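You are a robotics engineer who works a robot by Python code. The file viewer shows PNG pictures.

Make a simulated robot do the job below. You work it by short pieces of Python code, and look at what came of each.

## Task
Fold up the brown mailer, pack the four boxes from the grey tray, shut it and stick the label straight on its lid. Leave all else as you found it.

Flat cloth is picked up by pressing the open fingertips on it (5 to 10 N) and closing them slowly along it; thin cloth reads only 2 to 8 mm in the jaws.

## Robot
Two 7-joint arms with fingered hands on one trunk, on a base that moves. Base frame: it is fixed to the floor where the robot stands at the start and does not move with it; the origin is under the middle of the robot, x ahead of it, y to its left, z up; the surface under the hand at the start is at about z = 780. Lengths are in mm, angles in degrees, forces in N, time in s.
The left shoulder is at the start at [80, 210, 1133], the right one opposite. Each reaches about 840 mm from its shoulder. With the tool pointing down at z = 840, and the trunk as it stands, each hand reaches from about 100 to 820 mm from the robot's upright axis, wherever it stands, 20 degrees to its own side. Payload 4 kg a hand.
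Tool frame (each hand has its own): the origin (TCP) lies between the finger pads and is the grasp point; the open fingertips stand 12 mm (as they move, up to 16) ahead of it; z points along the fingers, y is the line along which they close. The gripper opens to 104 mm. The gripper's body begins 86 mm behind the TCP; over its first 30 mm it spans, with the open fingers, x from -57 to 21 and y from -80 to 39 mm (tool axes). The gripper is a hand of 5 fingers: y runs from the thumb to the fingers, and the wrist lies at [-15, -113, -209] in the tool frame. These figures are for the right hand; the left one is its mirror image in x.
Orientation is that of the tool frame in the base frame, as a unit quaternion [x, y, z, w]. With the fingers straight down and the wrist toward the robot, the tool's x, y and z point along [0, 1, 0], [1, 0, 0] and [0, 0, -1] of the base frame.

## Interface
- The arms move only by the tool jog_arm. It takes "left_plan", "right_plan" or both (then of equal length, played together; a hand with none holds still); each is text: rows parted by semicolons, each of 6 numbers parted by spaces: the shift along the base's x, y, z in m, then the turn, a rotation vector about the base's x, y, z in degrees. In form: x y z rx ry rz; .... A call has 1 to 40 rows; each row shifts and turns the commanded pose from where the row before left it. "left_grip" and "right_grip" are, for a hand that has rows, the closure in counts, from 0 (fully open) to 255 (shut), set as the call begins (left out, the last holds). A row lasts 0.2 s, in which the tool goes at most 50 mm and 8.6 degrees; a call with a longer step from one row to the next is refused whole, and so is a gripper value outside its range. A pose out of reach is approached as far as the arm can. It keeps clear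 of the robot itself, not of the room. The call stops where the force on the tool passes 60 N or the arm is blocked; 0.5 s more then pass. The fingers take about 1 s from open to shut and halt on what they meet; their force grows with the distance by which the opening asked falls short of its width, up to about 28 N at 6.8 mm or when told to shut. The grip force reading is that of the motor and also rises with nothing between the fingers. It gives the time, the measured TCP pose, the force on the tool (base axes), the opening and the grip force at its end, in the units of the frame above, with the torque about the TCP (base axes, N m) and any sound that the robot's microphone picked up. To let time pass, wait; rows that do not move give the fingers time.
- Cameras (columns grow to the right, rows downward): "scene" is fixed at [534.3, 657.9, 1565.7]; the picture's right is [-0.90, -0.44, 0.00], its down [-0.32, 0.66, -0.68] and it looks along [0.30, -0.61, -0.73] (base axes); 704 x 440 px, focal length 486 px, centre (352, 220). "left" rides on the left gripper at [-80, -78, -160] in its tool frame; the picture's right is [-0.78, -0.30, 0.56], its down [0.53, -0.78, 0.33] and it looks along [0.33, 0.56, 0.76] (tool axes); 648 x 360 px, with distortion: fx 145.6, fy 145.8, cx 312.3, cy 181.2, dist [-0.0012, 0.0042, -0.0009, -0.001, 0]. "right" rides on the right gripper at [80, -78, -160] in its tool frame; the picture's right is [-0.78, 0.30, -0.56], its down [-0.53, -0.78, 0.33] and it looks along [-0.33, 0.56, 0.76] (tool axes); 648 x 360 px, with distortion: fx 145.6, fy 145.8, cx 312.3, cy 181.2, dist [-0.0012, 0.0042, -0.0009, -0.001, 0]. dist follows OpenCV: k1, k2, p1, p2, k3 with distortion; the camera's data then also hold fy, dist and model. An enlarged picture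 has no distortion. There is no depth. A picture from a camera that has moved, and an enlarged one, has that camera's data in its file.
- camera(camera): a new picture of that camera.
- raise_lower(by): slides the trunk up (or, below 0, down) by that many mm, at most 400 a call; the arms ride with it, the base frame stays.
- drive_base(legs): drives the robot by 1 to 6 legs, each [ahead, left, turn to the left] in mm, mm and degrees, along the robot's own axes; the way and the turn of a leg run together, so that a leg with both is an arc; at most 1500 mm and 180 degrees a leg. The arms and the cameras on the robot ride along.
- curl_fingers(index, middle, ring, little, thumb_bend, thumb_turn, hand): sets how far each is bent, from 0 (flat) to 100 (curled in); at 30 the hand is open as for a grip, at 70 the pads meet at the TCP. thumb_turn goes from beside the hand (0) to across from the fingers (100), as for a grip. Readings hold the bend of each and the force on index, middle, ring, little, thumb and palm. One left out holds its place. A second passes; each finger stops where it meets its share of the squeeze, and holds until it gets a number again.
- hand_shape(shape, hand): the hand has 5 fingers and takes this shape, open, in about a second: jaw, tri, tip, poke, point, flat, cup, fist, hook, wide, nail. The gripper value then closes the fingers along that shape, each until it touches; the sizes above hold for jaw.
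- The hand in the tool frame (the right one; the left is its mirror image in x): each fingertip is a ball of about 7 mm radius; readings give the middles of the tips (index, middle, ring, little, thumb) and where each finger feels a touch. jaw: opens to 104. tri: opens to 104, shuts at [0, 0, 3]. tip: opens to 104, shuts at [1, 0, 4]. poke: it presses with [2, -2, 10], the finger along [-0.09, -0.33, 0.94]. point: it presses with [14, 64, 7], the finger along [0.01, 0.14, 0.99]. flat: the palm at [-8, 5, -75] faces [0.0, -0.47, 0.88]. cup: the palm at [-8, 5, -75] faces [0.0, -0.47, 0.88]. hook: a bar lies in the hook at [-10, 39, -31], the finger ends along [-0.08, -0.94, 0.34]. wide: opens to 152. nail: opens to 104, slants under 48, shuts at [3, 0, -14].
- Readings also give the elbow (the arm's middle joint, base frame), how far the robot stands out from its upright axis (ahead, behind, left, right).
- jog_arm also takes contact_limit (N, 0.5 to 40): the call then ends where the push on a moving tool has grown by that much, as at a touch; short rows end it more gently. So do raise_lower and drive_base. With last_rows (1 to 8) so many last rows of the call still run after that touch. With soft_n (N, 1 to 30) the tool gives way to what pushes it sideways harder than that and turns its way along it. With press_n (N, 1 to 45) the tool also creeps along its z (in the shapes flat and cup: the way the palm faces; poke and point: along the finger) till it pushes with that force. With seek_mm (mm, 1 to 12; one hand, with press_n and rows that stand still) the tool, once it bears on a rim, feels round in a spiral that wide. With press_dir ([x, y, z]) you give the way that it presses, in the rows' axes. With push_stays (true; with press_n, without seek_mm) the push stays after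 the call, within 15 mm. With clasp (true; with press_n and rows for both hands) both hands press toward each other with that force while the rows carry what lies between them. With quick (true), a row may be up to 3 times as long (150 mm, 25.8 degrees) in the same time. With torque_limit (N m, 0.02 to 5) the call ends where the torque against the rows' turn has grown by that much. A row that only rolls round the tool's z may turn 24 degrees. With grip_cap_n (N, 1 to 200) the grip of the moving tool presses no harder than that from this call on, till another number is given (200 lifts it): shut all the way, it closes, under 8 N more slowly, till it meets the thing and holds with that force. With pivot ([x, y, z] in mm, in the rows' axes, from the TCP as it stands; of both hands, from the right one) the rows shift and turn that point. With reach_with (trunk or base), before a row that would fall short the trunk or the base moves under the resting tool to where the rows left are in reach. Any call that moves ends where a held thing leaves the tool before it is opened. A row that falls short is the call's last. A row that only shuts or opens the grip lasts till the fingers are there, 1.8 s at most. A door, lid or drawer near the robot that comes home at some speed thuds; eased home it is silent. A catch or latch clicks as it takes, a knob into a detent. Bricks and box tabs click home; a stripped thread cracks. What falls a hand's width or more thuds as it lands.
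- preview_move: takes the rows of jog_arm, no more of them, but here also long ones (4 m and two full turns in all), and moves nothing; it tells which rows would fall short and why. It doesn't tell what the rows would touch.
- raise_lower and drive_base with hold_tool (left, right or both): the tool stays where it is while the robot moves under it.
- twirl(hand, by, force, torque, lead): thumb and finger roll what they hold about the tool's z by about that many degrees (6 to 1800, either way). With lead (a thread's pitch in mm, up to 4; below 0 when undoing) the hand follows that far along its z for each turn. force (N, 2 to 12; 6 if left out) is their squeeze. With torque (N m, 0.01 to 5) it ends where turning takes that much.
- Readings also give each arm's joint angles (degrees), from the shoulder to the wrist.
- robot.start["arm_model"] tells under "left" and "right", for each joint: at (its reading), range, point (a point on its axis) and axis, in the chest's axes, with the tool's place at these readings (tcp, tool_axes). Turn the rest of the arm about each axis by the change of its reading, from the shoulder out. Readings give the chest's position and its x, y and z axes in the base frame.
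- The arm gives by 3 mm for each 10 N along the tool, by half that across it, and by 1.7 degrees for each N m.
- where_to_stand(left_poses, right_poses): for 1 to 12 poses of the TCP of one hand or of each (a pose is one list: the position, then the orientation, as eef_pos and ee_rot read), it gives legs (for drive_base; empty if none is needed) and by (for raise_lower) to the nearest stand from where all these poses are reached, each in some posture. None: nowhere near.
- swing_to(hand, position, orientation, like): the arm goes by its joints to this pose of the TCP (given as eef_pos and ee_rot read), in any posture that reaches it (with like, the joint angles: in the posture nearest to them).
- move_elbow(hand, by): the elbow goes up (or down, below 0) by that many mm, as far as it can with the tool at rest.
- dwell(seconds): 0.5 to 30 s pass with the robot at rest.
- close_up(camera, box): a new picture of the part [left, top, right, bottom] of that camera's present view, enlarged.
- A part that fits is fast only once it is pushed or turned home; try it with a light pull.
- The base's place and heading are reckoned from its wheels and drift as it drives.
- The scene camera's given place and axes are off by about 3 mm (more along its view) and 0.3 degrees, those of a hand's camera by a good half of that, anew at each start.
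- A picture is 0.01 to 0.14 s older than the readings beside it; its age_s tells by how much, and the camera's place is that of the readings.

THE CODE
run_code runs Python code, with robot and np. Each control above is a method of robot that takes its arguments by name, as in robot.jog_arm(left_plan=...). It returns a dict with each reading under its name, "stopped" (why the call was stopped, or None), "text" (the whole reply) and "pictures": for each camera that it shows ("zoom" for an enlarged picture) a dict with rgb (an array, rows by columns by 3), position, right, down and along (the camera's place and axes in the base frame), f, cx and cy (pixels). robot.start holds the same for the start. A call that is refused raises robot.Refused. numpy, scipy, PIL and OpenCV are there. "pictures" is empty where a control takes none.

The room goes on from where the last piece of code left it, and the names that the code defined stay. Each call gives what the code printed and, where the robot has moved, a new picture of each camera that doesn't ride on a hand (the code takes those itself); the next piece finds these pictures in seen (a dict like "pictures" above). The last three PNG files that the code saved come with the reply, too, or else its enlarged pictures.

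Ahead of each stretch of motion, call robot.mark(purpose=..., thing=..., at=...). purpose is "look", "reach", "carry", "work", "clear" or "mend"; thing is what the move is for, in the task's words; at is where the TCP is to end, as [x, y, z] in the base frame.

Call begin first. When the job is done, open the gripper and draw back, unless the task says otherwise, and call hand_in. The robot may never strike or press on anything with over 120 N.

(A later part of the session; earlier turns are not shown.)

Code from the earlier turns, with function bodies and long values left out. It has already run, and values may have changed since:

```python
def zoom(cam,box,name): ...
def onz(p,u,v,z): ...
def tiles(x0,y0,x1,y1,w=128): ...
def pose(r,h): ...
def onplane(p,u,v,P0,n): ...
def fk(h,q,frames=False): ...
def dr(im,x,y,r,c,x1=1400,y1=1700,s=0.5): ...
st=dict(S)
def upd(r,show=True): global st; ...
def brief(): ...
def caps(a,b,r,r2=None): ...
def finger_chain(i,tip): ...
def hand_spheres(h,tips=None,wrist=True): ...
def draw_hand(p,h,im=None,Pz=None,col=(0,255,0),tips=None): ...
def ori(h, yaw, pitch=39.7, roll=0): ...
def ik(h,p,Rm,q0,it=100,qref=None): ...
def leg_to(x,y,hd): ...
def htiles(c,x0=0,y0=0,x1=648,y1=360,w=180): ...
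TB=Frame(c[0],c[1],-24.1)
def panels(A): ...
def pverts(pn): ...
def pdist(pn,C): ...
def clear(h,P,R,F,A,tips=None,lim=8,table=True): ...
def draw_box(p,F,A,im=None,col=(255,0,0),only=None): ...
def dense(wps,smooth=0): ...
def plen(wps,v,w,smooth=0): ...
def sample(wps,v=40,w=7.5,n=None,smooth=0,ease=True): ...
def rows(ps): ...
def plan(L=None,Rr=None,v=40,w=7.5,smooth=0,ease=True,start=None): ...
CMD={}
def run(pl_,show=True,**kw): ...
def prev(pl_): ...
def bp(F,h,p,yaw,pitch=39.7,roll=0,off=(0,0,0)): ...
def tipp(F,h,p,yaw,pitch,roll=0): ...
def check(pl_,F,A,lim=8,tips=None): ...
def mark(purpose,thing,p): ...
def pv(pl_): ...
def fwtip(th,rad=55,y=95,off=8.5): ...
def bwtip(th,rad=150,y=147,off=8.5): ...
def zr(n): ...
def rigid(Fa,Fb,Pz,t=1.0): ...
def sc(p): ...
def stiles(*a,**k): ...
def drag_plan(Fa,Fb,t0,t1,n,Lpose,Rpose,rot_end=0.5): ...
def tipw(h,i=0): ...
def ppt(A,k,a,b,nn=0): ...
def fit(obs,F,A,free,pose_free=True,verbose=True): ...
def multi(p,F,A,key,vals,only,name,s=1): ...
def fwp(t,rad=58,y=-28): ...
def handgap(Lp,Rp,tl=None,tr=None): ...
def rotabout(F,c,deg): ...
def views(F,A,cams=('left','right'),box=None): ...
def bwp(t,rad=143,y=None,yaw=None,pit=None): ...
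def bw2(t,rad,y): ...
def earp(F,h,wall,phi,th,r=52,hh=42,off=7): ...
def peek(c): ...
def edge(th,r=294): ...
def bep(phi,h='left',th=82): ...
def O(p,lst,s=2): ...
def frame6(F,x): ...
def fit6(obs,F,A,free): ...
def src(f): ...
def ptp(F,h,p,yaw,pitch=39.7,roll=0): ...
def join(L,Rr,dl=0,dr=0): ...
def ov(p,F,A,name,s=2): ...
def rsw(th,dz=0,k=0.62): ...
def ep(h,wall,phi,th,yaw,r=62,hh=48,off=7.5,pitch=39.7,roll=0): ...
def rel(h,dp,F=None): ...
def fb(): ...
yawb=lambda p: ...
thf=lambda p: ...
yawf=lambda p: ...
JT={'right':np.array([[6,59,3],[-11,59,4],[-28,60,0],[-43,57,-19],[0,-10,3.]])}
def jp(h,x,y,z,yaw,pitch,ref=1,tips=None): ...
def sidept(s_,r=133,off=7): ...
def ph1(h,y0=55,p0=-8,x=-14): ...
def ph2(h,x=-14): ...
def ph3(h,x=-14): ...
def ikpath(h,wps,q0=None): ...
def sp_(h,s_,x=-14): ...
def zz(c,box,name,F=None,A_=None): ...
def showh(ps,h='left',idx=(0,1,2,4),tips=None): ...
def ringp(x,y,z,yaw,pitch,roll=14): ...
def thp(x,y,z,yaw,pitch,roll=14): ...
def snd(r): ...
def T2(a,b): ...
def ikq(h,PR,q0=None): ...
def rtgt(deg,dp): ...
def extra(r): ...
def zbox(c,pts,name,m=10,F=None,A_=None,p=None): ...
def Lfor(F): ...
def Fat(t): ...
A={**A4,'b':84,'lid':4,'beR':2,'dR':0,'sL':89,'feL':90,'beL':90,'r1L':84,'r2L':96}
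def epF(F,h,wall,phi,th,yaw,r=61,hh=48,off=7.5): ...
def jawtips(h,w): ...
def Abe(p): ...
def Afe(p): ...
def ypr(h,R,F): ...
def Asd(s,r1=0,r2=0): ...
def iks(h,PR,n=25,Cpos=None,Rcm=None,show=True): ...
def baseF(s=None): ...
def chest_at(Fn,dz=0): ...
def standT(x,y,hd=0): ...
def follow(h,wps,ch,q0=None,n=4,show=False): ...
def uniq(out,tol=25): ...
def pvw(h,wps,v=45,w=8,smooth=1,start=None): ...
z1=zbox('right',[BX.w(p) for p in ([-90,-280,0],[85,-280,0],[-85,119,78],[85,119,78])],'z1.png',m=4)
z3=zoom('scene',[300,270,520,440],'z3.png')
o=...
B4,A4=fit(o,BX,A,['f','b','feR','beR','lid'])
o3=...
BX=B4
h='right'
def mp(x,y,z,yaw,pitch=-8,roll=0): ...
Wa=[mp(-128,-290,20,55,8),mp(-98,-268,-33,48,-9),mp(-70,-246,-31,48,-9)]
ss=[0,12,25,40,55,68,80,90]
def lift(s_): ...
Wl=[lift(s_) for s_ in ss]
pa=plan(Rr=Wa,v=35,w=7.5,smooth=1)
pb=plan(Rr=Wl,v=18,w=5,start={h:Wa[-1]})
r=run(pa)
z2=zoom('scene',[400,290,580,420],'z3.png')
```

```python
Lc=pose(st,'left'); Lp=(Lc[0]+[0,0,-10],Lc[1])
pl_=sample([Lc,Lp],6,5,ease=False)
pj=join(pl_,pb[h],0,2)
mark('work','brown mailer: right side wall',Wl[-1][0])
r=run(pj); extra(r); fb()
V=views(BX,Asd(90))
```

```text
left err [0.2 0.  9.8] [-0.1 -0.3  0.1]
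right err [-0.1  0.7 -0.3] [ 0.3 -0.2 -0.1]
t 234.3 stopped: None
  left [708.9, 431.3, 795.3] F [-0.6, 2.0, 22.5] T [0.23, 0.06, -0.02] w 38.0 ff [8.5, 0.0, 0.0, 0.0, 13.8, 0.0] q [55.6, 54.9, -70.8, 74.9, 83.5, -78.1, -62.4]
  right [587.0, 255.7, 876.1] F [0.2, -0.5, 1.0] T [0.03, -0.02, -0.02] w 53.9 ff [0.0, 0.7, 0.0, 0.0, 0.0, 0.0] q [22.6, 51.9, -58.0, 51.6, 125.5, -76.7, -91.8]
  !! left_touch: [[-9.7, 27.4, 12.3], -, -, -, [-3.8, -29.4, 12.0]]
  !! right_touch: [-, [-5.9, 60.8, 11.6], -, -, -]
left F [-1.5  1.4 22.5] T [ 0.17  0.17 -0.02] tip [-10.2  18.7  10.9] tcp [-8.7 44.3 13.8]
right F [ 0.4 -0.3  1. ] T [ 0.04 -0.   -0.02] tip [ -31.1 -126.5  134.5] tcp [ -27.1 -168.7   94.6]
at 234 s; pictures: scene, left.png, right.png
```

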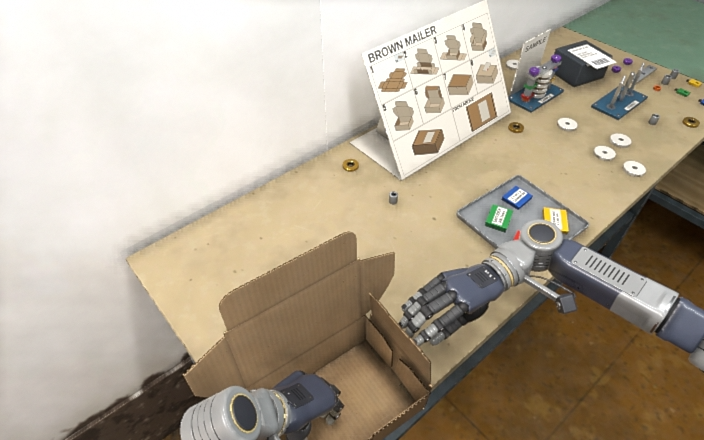

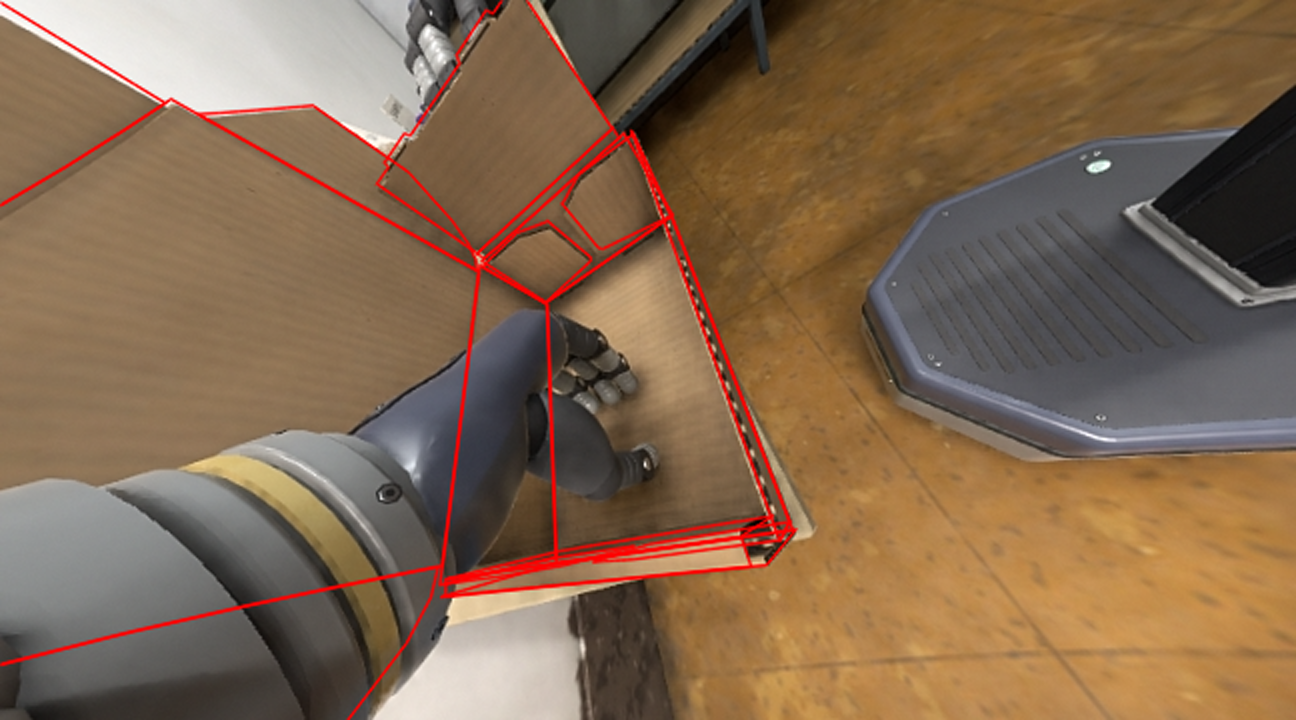

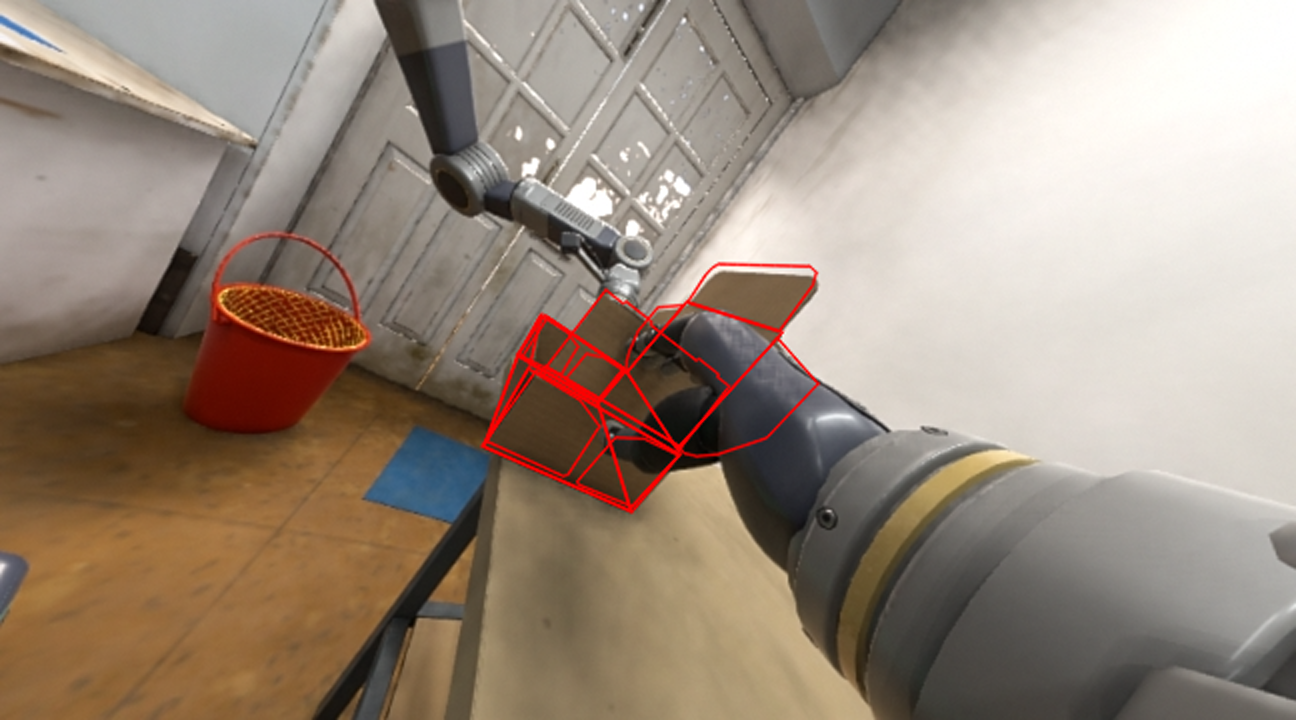

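```python
h='right'; A.update(sR=90.,feR=90.,beR=90.)
W2=ph2(h)+[jp(h,-14,127,49,90,11,4),jp(h,-14,127,44,90,20,4)]
showh(W2,h)
for a in (20,45,70,90,110,135):
    print(a,clear('left',*pose(st,'left'),BX,Asd(90,min(a/2+a*.1,90),a-min(a/2+a*.1,90)),None,lim=25,table=False).keys().__len__(),{k:v for k,v in clear('left',*pose(st,'left'),BX,Asd(90,a/2,a/2),None,lim=25,table=False).items() if 'R' in k},end='; ')
print([handgap(pose(st,'left'),w,None,JT[h]) for w in W2])
p2=plan(Rr=W2,v=12,w=4,start={h:CMD[h]})
mark('work','brown mailer: right inner wall',W2[-1][0])
r=run(p2); extra(r); fb(); print(st['right_bend'])
z1=zbox('left',[BX.w(p) for p in ([-85,-125,0],[85,-125,0],[-85,-125,90],[85,-125,90],[0,-30,80])],'z1.png',m=4)
z2=zbox('right',[BX.w(p) for p in ([-85,-125,0],[85,-125,0],[-85,-125,90],[85,-125,90],[-70,-30,80])],'z2.png',m=4)
```

```text
[[-20, -110, 131], [-3, -108, 131], [12, -109, 136], [-14, -159, 82]]
[[-20, -94, 122], [-3, -92, 122], [12, -93, 127], [-14, -144, 75]]
[[-20, -83, 110], [-3, -81, 110], [12, -82, 115], [-14, -135, 65]]
[[-20, -74, 97], [-3, -72, 97], [12, -73, 102], [-14, -127, 54]]
[[-20, -67, 82], [-3, -65, 82], [12, -65, 87], [-14, -127, 49]]
[[-20, -63, 68], [-3, -60, 67], [12, -60, 72], [-14, -127, 44]]
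20 17 {}; 45 17 {}; 70 17 {}; 90 17 {}; 110 17 {}; 135 17 {}; [(109, np.str_('m1'), np.str_('m3')), (91, np.str_('m1'), np.str_('m3')), (77, np.str_('m1'), np.str_('m3')), (66, np.str_('m1'), np.str_('m3')), (55, np.str_('m1'), np.str_('m3')), (47, np.str_('m1'), np.str_('r3'))]
right err [1.4 0.2 1.7] [ 0.3 -0.2  0.1]
t 237.2 stopped: None
  left [709.1, 431.4, 795.8] F [-0.8, 1.4, 22.9] T [0.28, 0.03, 0.08] w 35.2 ff [7.8, 0.1, 0.0, 0.0, 15.4, 0.0] q [55.6, 54.9, -70.8, 75.0, 83.4, -78.1, -62.2]
  right [625.8, 294.2, 834.2] F [-0.5, -3.2, 4.1] T [0.08, -0.05, 0.0] w 54.3 ff [1.8, 0.8, 0.0, 0.0, 3.4, 0.0] q [11.6, 63.1, -69.2, 50.7, 111.3, -66.7, -76.9]
  !! left_touch: [[-10.8, 27.5, 12.5], -, -, -, [-3.7, -29.0, 11.6]]
  !! right_touch: [[5.1, 53.6, 7.3], [-10.7, 56.3, 8.7], -, -, [0.4, -6.3, 6.8]]
left F [-1.4  0.8 22.9] T [0.23 0.17 0.08] tip [-10.   18.9  11.3] tcp [-8.6 44.4 14.3]
right F [ 1.2 -3.   4.1] T [ 0.09 -0.    0.  ] tip [-17.3 -61.7  69.6] tcp [ -12.6 -116.    52.7]
[32.0, 30.0, 30.0, 30.0, 75.0, 100.0]
at 237 s; pictures: scene, z1.png, z2.png
```

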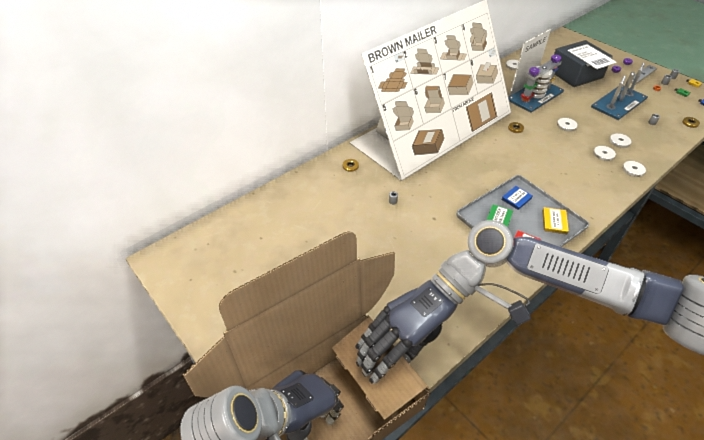

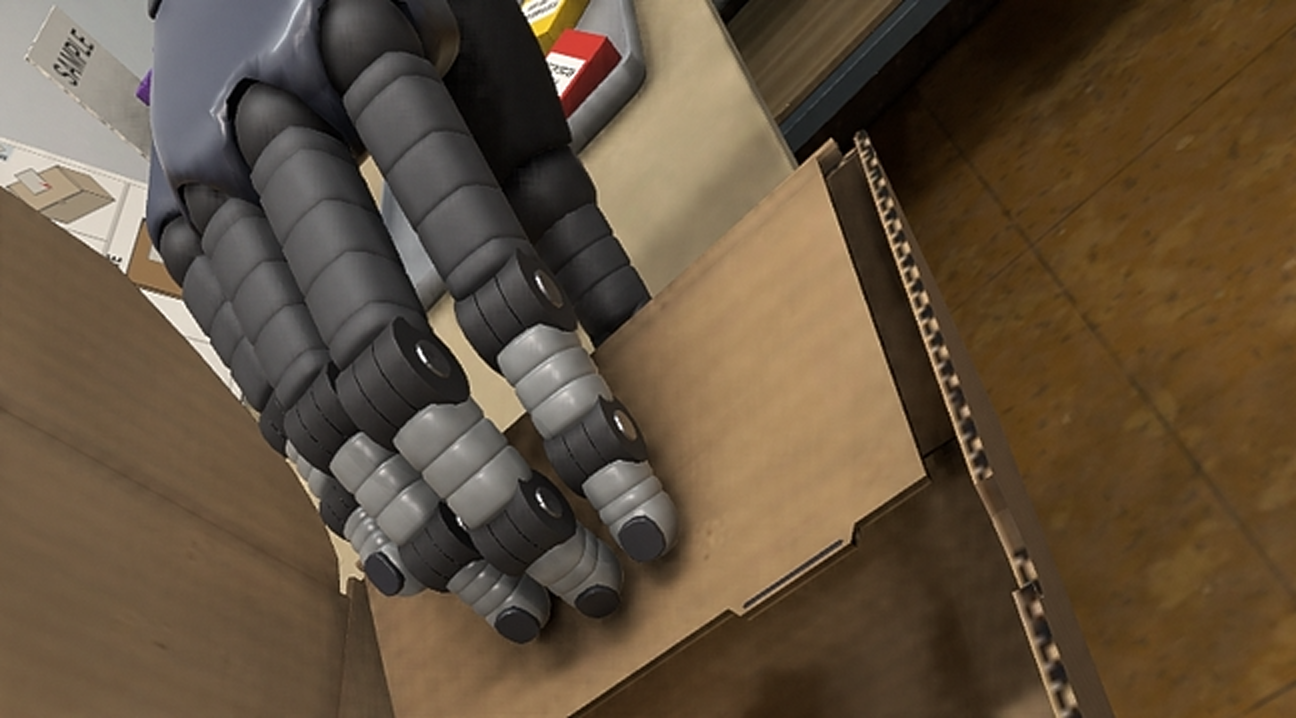

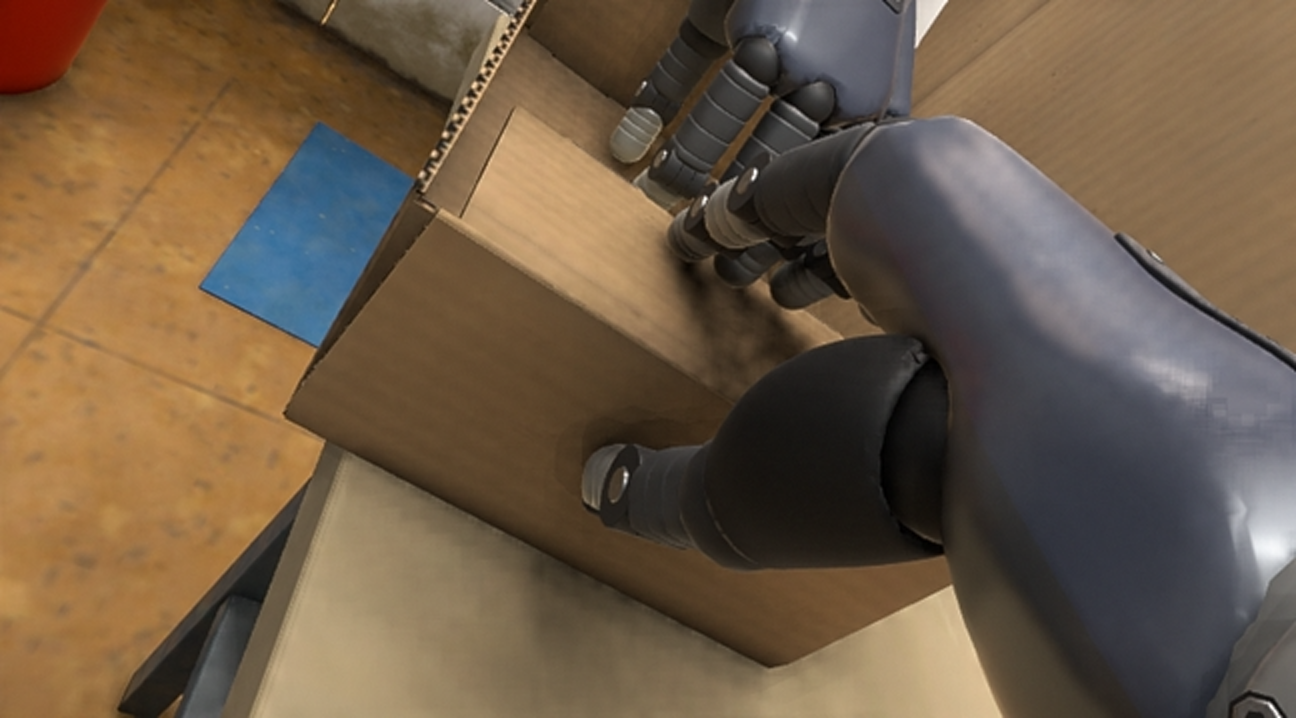

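```python
print(st['right_fingertips']); print([BX.l(tipw('right',i)).round(1) for i in range(5)])
A1=Asd(88,55,50)
o=O(z2,[(438,210,'sR',75.3,-78),(284,414,'sR',0,-78),(774,665,'sR',0,78),(514,107,'inR',72.7,-71),(419,196,'f',75.3,-115.5)])
o+=O(z1,[(928,478,'inR',72.7,-71),(834,139,'sR',75.3,-78),(861,132,'f',75.3,-115.5),(853,541,'inR',75.2,-53),(740,614,'inR',75.2,-28),(818,163,'inR',0,-73.5)])
B5,A5=fit(o,BX,A1,['f','sR','r1R','r2R'])
```

```text
[[4.6, 56.8, 2.7], [-11.2, 58.8, 2.8], [-26.1, 60.8, -0.3], [-43.0, 56.8, -18.9], [0.5, -12.1, 4.5]]
[array([-17.3, -61.7,  69.6]), array([ -1.5, -59.8,  70.2]), array([ 13.4, -59. ,  73.8]), array([ 30.3, -69.1,  89.9]), array([ -13.1, -125.8,   44.3])]
shift [0.  0.4 0.3] {'f': np.float64(85.2), 'sR': np.float64(90.7), 'r1R': np.float64(78.3), 'r2R': np.float64(27.5)} res mm [ 0.3 -0.6 -1.1 -0.6  1.1  0.6 -0.8 -0.4  0.2 -2.   0.  -0.7 -0.7  0.3
 -1.4 -0.5 -0.7  0.1  0.9 -0.4 -0.9  0.9]
at 237 s; pictures: none, as the robot has not moved
```

```python
W3=[jp(h,-14,127,40,90,27,4),jp(h,-14,127,37,90,32,4)]
p3=plan(Rr=W3,v=12,w=4,start={h:CMD[h]})
r=run(p3,False); extra(r); fb(); print(st['right_finger forces'])
if not r['stopped'] and st['right_contact_force'][2]<12:
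    r=upd(robot.curl_fingers(hand='right',index=67,middle=67)); extra(r); fb(); print(st['right_bend'],st['right_fingertips']); print([BX.l(tipw('right',i)).round(1) for i in range(5)])
z1=zbox('left',[BX.w(p) for p in ([-85,-125,0],[85,-125,0],[-85,-125,90],[85,-125,90],[0,-80,0])],'z1.png',m=4)
z2=zbox('right',[BX.w(p) for p in ([-85,-125,0],[85,-125,0],[-85,-125,90],[85,-125,90],[-70,-80,80])],'z2.png',m=4)
```

```text
left F [-1.9  2.1 23.5] T [0.21 0.17 0.05] tip [-10.5  18.4  10.9] tcp [-9.  44.  13.9]
right F [-0.1 -0.8  1.6] T [ 0.17 -0.01  0.03] tip [-20.1 -52.2  48.7] tcp [ -13.3 -113.4   42.1]
[0.0, 2.2, 0.1, 0.1, 1.4, 0.1]
t 240.7 stopped: None
  left [708.0, 430.9, 795.4] F [-0.8, 1.7, 22.5] T [0.12, 0.16, 0.02] w 38.1 ff [11.7, 0.0, 0.0, 0.0, 11.2, 0.1] q [55.8, 54.8, -70.7, 75.0, 83.7, -78.1, -62.5]
  right [627.1, 294.1, 823.2] F [0.7, -2.9, -0.3] T [-0.01, -0.03, -0.02] w 23.4 ff [2.9, 0.0, 0.0, 0.1, 5.6, 0.1] q [8.5, 68.5, -76.0, 51.9, 104.8, -65.2, -67.1]
  !! left_touch: [[-9.8, 25.4, 12.3], -, -, -, [-4.4, -30.2, 12.6]]
  !! right_touch: [[9.0, 22.9, 8.3], -, -, -, [2.2, -3.6, 3.5]]
left F [-1.5  1.1 22.5] T [0.02 0.2  0.02] tip [-10.8  17.9  11. ] tcp [-9.3 43.5 13.9]
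right F [ 2.1 -2.2 -0.3] T [ 0.01 -0.03 -0.02] tip [-20.  -86.3  38.5] tcp [ -11.4 -115.5   41.7]
[52.0, 42.0, 30.0, 30.0, 69.0, 100.0] [[8.7, 28.5, 6.8], [-11.2, 44.1, 5.1], [-26.1, 60.8, -0.3], [-43.0, 56.8, -18.9], [2.7, -9.1, 1.9]]
[array([-20. , -86.3,  38.5]), array([ -0.1, -71.1,  42.3]), array([ 14.9, -55.3,  49.9]), array([ 31.7, -61.7,  67.9]), array([ -14.2, -124.2,   38.6])]
at 241 s; pictures: scene, z1.png, z2.png
```

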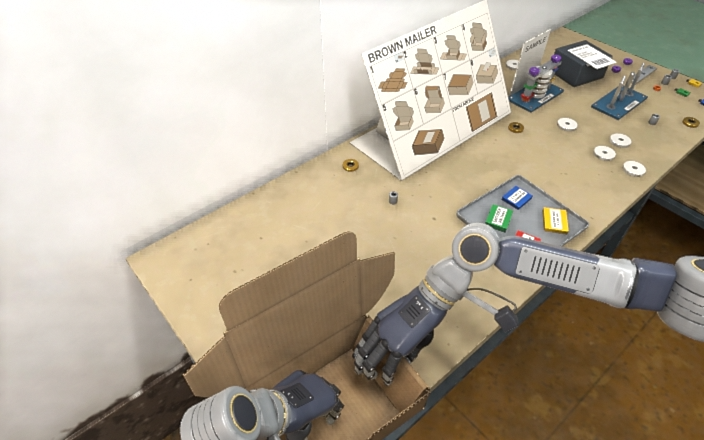

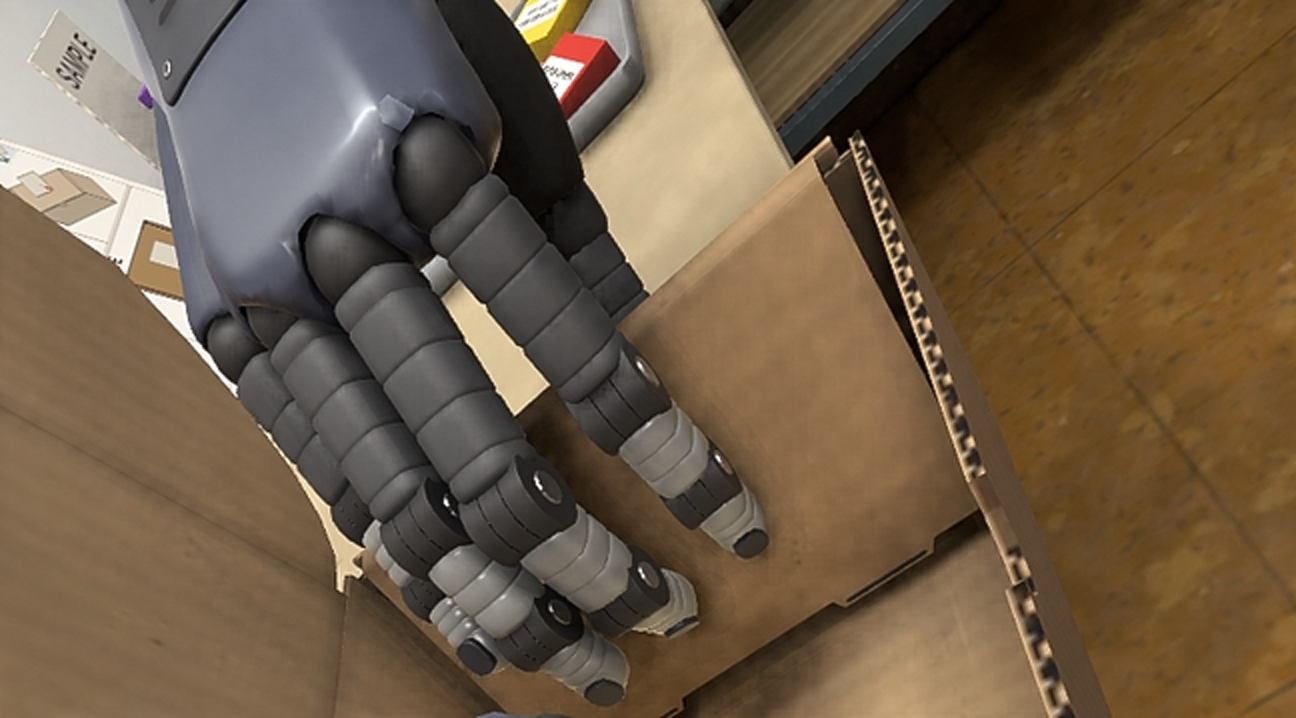

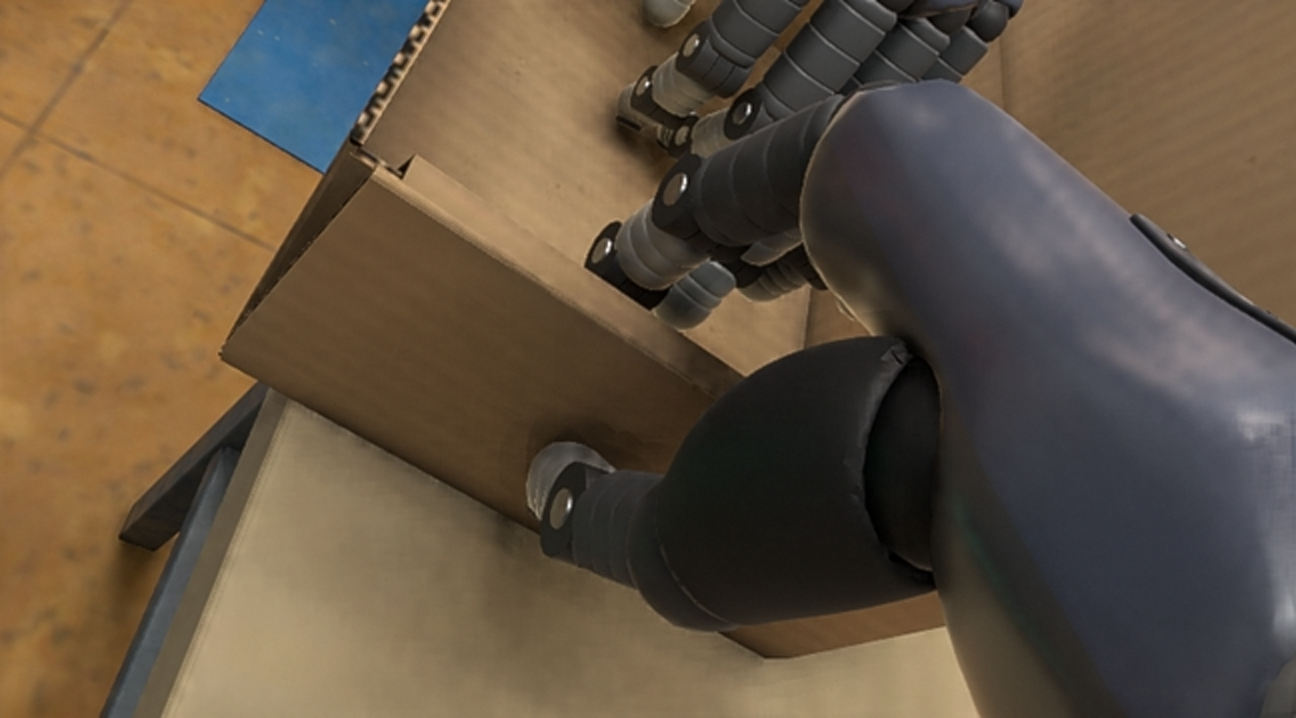

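```python
r=upd(robot.curl_fingers(hand='right',index=68,middle=68)); extra(r); fb(); print(st['right_bend'],st['right_fingertips']); print([BX.l(tipw('right',i)).round(1) for i in range(5)])
def lookR():
    global z1,z2
    z1=zbox('left',[BX.w(p) for p in ([-85,-125,0],[85,-125,0],[-85,-125,90],[85,-125,90],[0,-80,0])],'z1.png',m=4)
    z2=zbox('right',[BX.w(p) for p in ([-85,-125,0],[85,-125,0],[-85,-125,90],[85,-125,90],[-70,-80,80])],'z2.png',m=4)
lookR()
```

```text
t 242.0 stopped: None
  left [708.1, 431.3, 795.5] F [-0.2, 1.9, 23.6] T [0.12, 0.13, 0.06] w 37.5 ff [10.8, 0.0, 0.1, 0.1, 12.1, 0.0] q [55.7, 54.8, -70.7, 75.0, 83.6, -78.1, -62.4]
  right [626.0, 297.0, 825.3] F [0.8, 0.6, 1.0] T [-0.03, 0.02, 0.05] w 17.7 ff [1.6, 3.3, 0.0, 0.0, 4.8, 0.0] q [8.4, 68.6, -75.9, 52.0, 105.0, -65.1, -67.1]
  !! left_touch: [[-10.4, 27.2, 12.4], -, -, -, [-4.6, -30.2, 12.5]]
  !! right_touch: [[7.8, 12.8, 5.4], [-11.5, 13.9, 7.9], -, -, [0.1, -6.6, 4.3]]
left F [-1.1  1.5 23.6] T [0.04 0.17 0.06] tip [-10.9  18.3  11.1] tcp [-9.4 43.9 14. ]
right F [0.4 0.9 1. ] T [-0.04  0.    0.05] tip [-21.1 -93.8  41.1] tcp [ -13.8 -113.5   43.8]
[60.0, 59.0, 30.0, 30.0, 67.0, 100.0] [[7.3, 19.1, 5.3], [-10.5, 18.4, 7.2], [-26.1, 60.8, -0.3], [-43.0, 56.8, -18.9], [0.1, -13.7, 2.5]]
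[array([-21.1, -93.8,  41.1]), array([ -3.3, -94.3,  39.2]), array([ 12.3, -53.3,  52.3]), array([ 29.1, -59.7,  70.3]), array([ -13.9, -126.7,   39.5])]
at 242 s; pictures: scene, z1.png, z2.png
```

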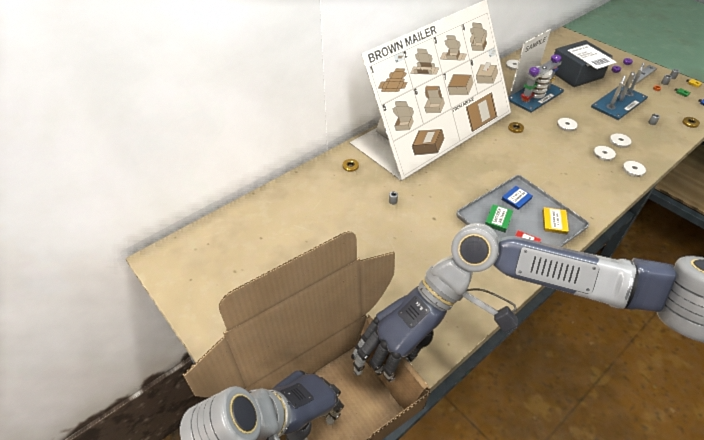

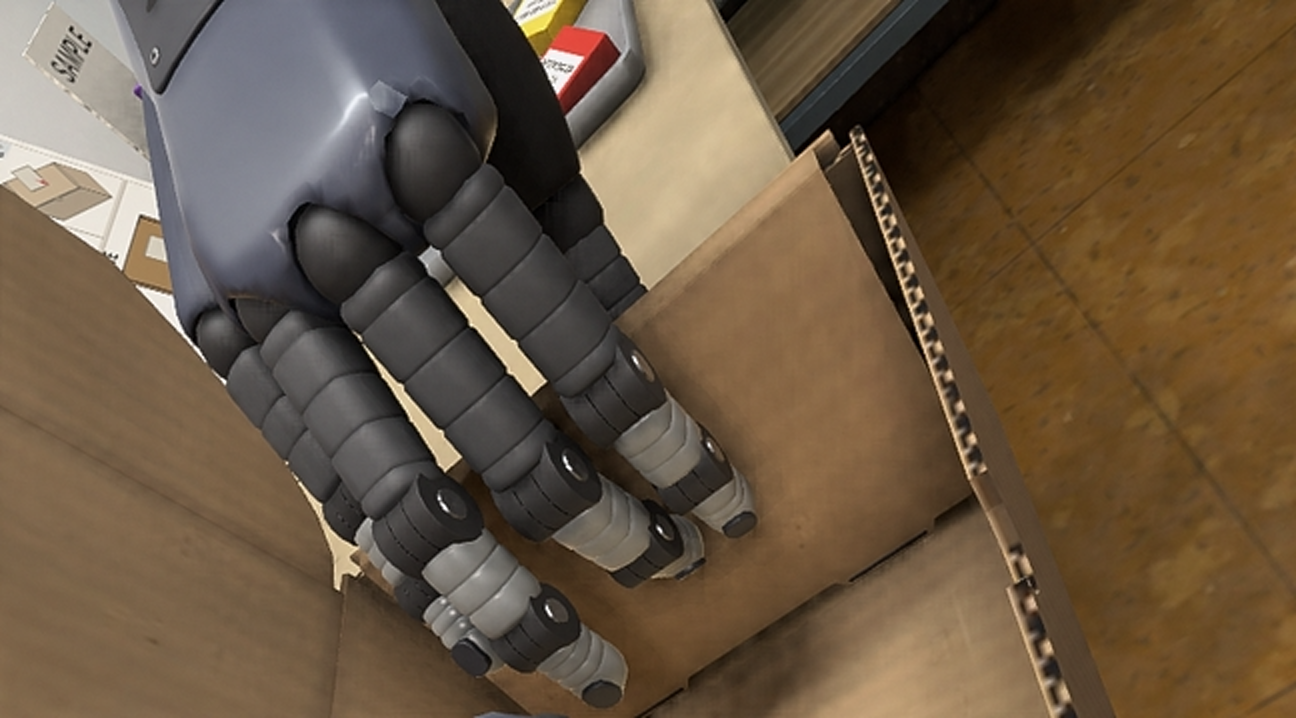

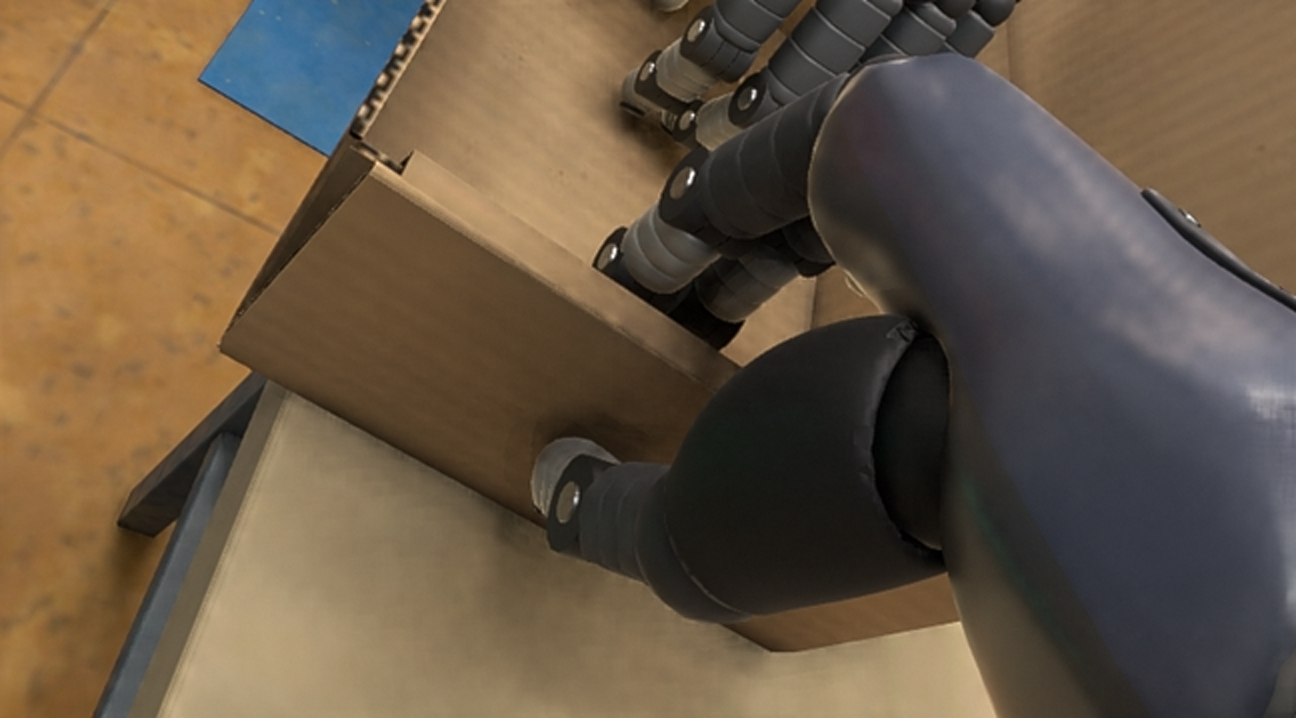

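```python
r=upd(robot.curl_fingers(hand='right',index=71,middle=71)); extra(r); fb(); print(st['right_bend'],st['right_fingertips']); print([BX.l(tipw('right',i)).round(1) for i in range(5)])
lookR()
```

```text
t 243.0 stopped: None
  left [707.6, 429.3, 795.0] F [-1.1, 1.2, 22.5] T [0.16, 0.04, -0.01] w 38.9 ff [7.1, 2.9, 0.0, 0.0, 12.9, 0.0] q [55.6, 54.9, -70.8, 75.1, 83.4, -78.0, -62.2]
  right [625.7, 297.3, 825.6] F [2.1, 1.1, 1.8] T [0.07, -0.02, 0.03] w 16.3 ff [6.7, 7.3, 0.1, 0.1, 11.3, 0.0] q [8.5, 68.5, -75.8, 52.0, 105.0, -65.2, -67.1]
  !! left_touch: [[-9.5, 26.9, 11.6], [7.9, 22.8, 11.5], -, -, [-4.1, -28.8, 10.7]]
  !! right_touch: [[7.6, 12.4, 6.5], [-11.9, 12.8, 7.1], -, -, [-0.7, -6.6, 4.2]]
left F [-1.6  0.5 22.5] T [ 0.12  0.11 -0.01] tip [-10.2  15.6   9.9] tcp [-8.9 41.9 13.5]
right F [1.3 2.  1.8] T [0.07 0.02 0.03] tip [-21.5 -95.5  40.4] tcp [ -14.3 -113.4   44.1]
[60.0, 60.0, 30.0, 30.0, 67.0, 100.0] [[7.2, 17.2, 6.1], [-12.5, 17.1, 6.6], [-26.1, 60.8, -0.3], [-43.0, 56.8, -18.9], [-1.5, -13.1, 2.5]]
[array([-21.5, -95.5,  40.4]), array([ -1.8, -95.5,  39.9]), array([ 11.7, -53.1,  52.6]), array([ 28.6, -59.6,  70.5]), array([ -12.7, -126. ,   39.9])]
at 243 s; pictures: scene, z1.png, z2.png
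```

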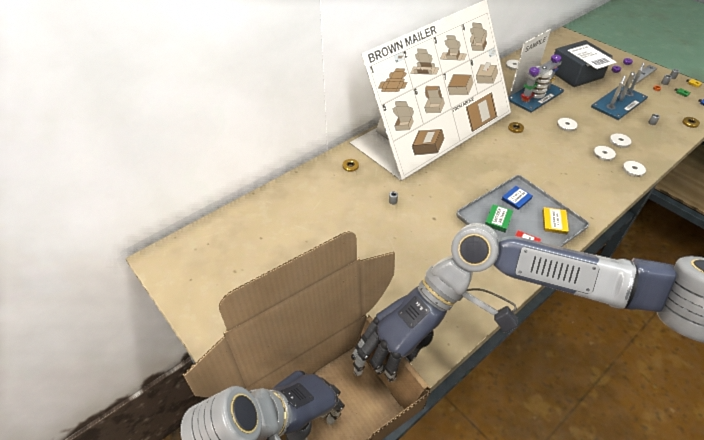

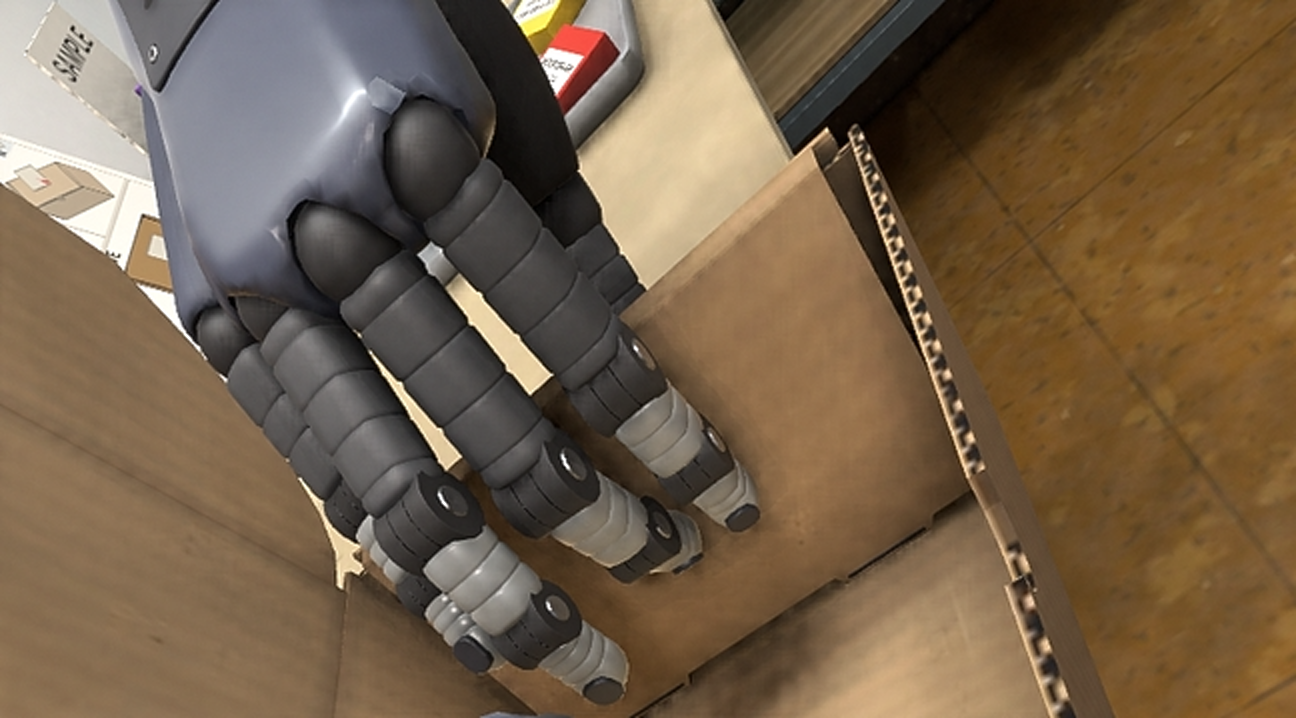

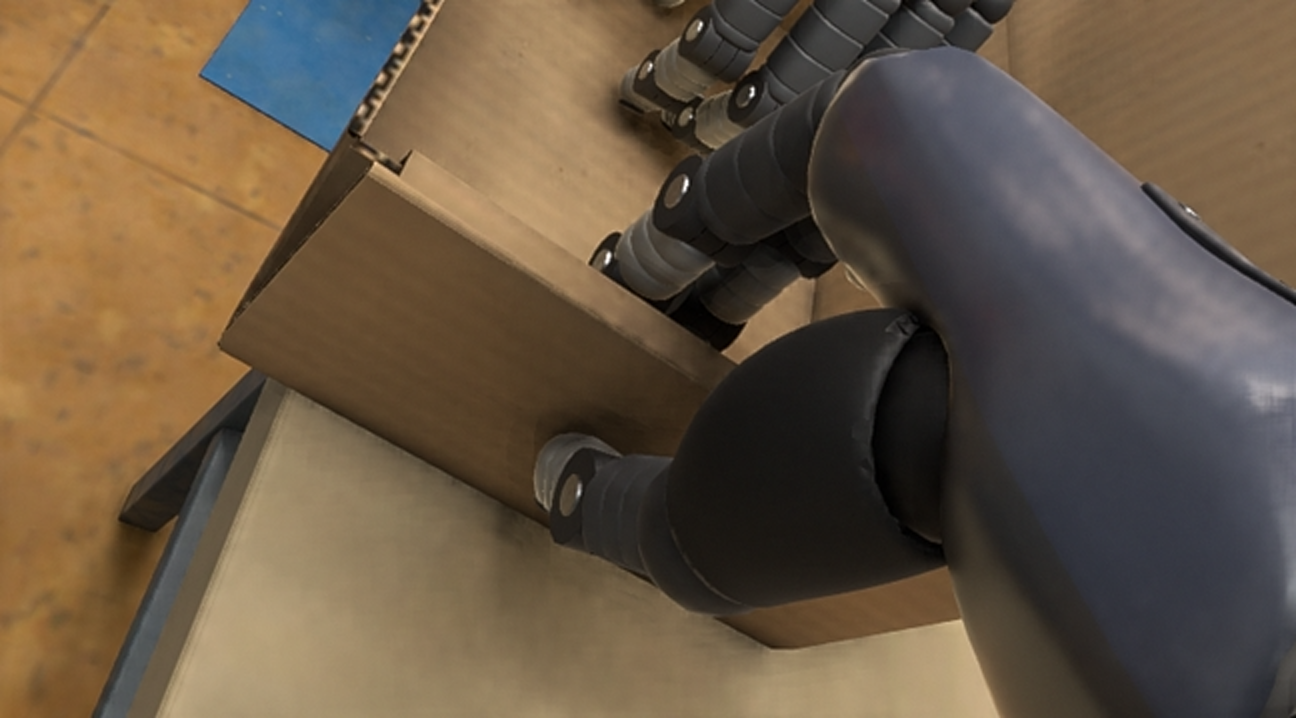

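```python
z1=zbox('left',[BX.w(p) for p in ([-85,-125,70],[-60,-125,80],[-60,-90,0],[-20,-90,0])],'z1.png',m=3)
z2=zbox('right',[BX.w(p) for p in ([-88,-122,65],[-60,-122,80],[-60,-105,80],[-88,-105,80])],'z2.png',m=3)
z3=zz('scene',[350,330,440,420],'z3.png')
```

```text
at 243 s; pictures: z1.png, z2.png, z3.png
```

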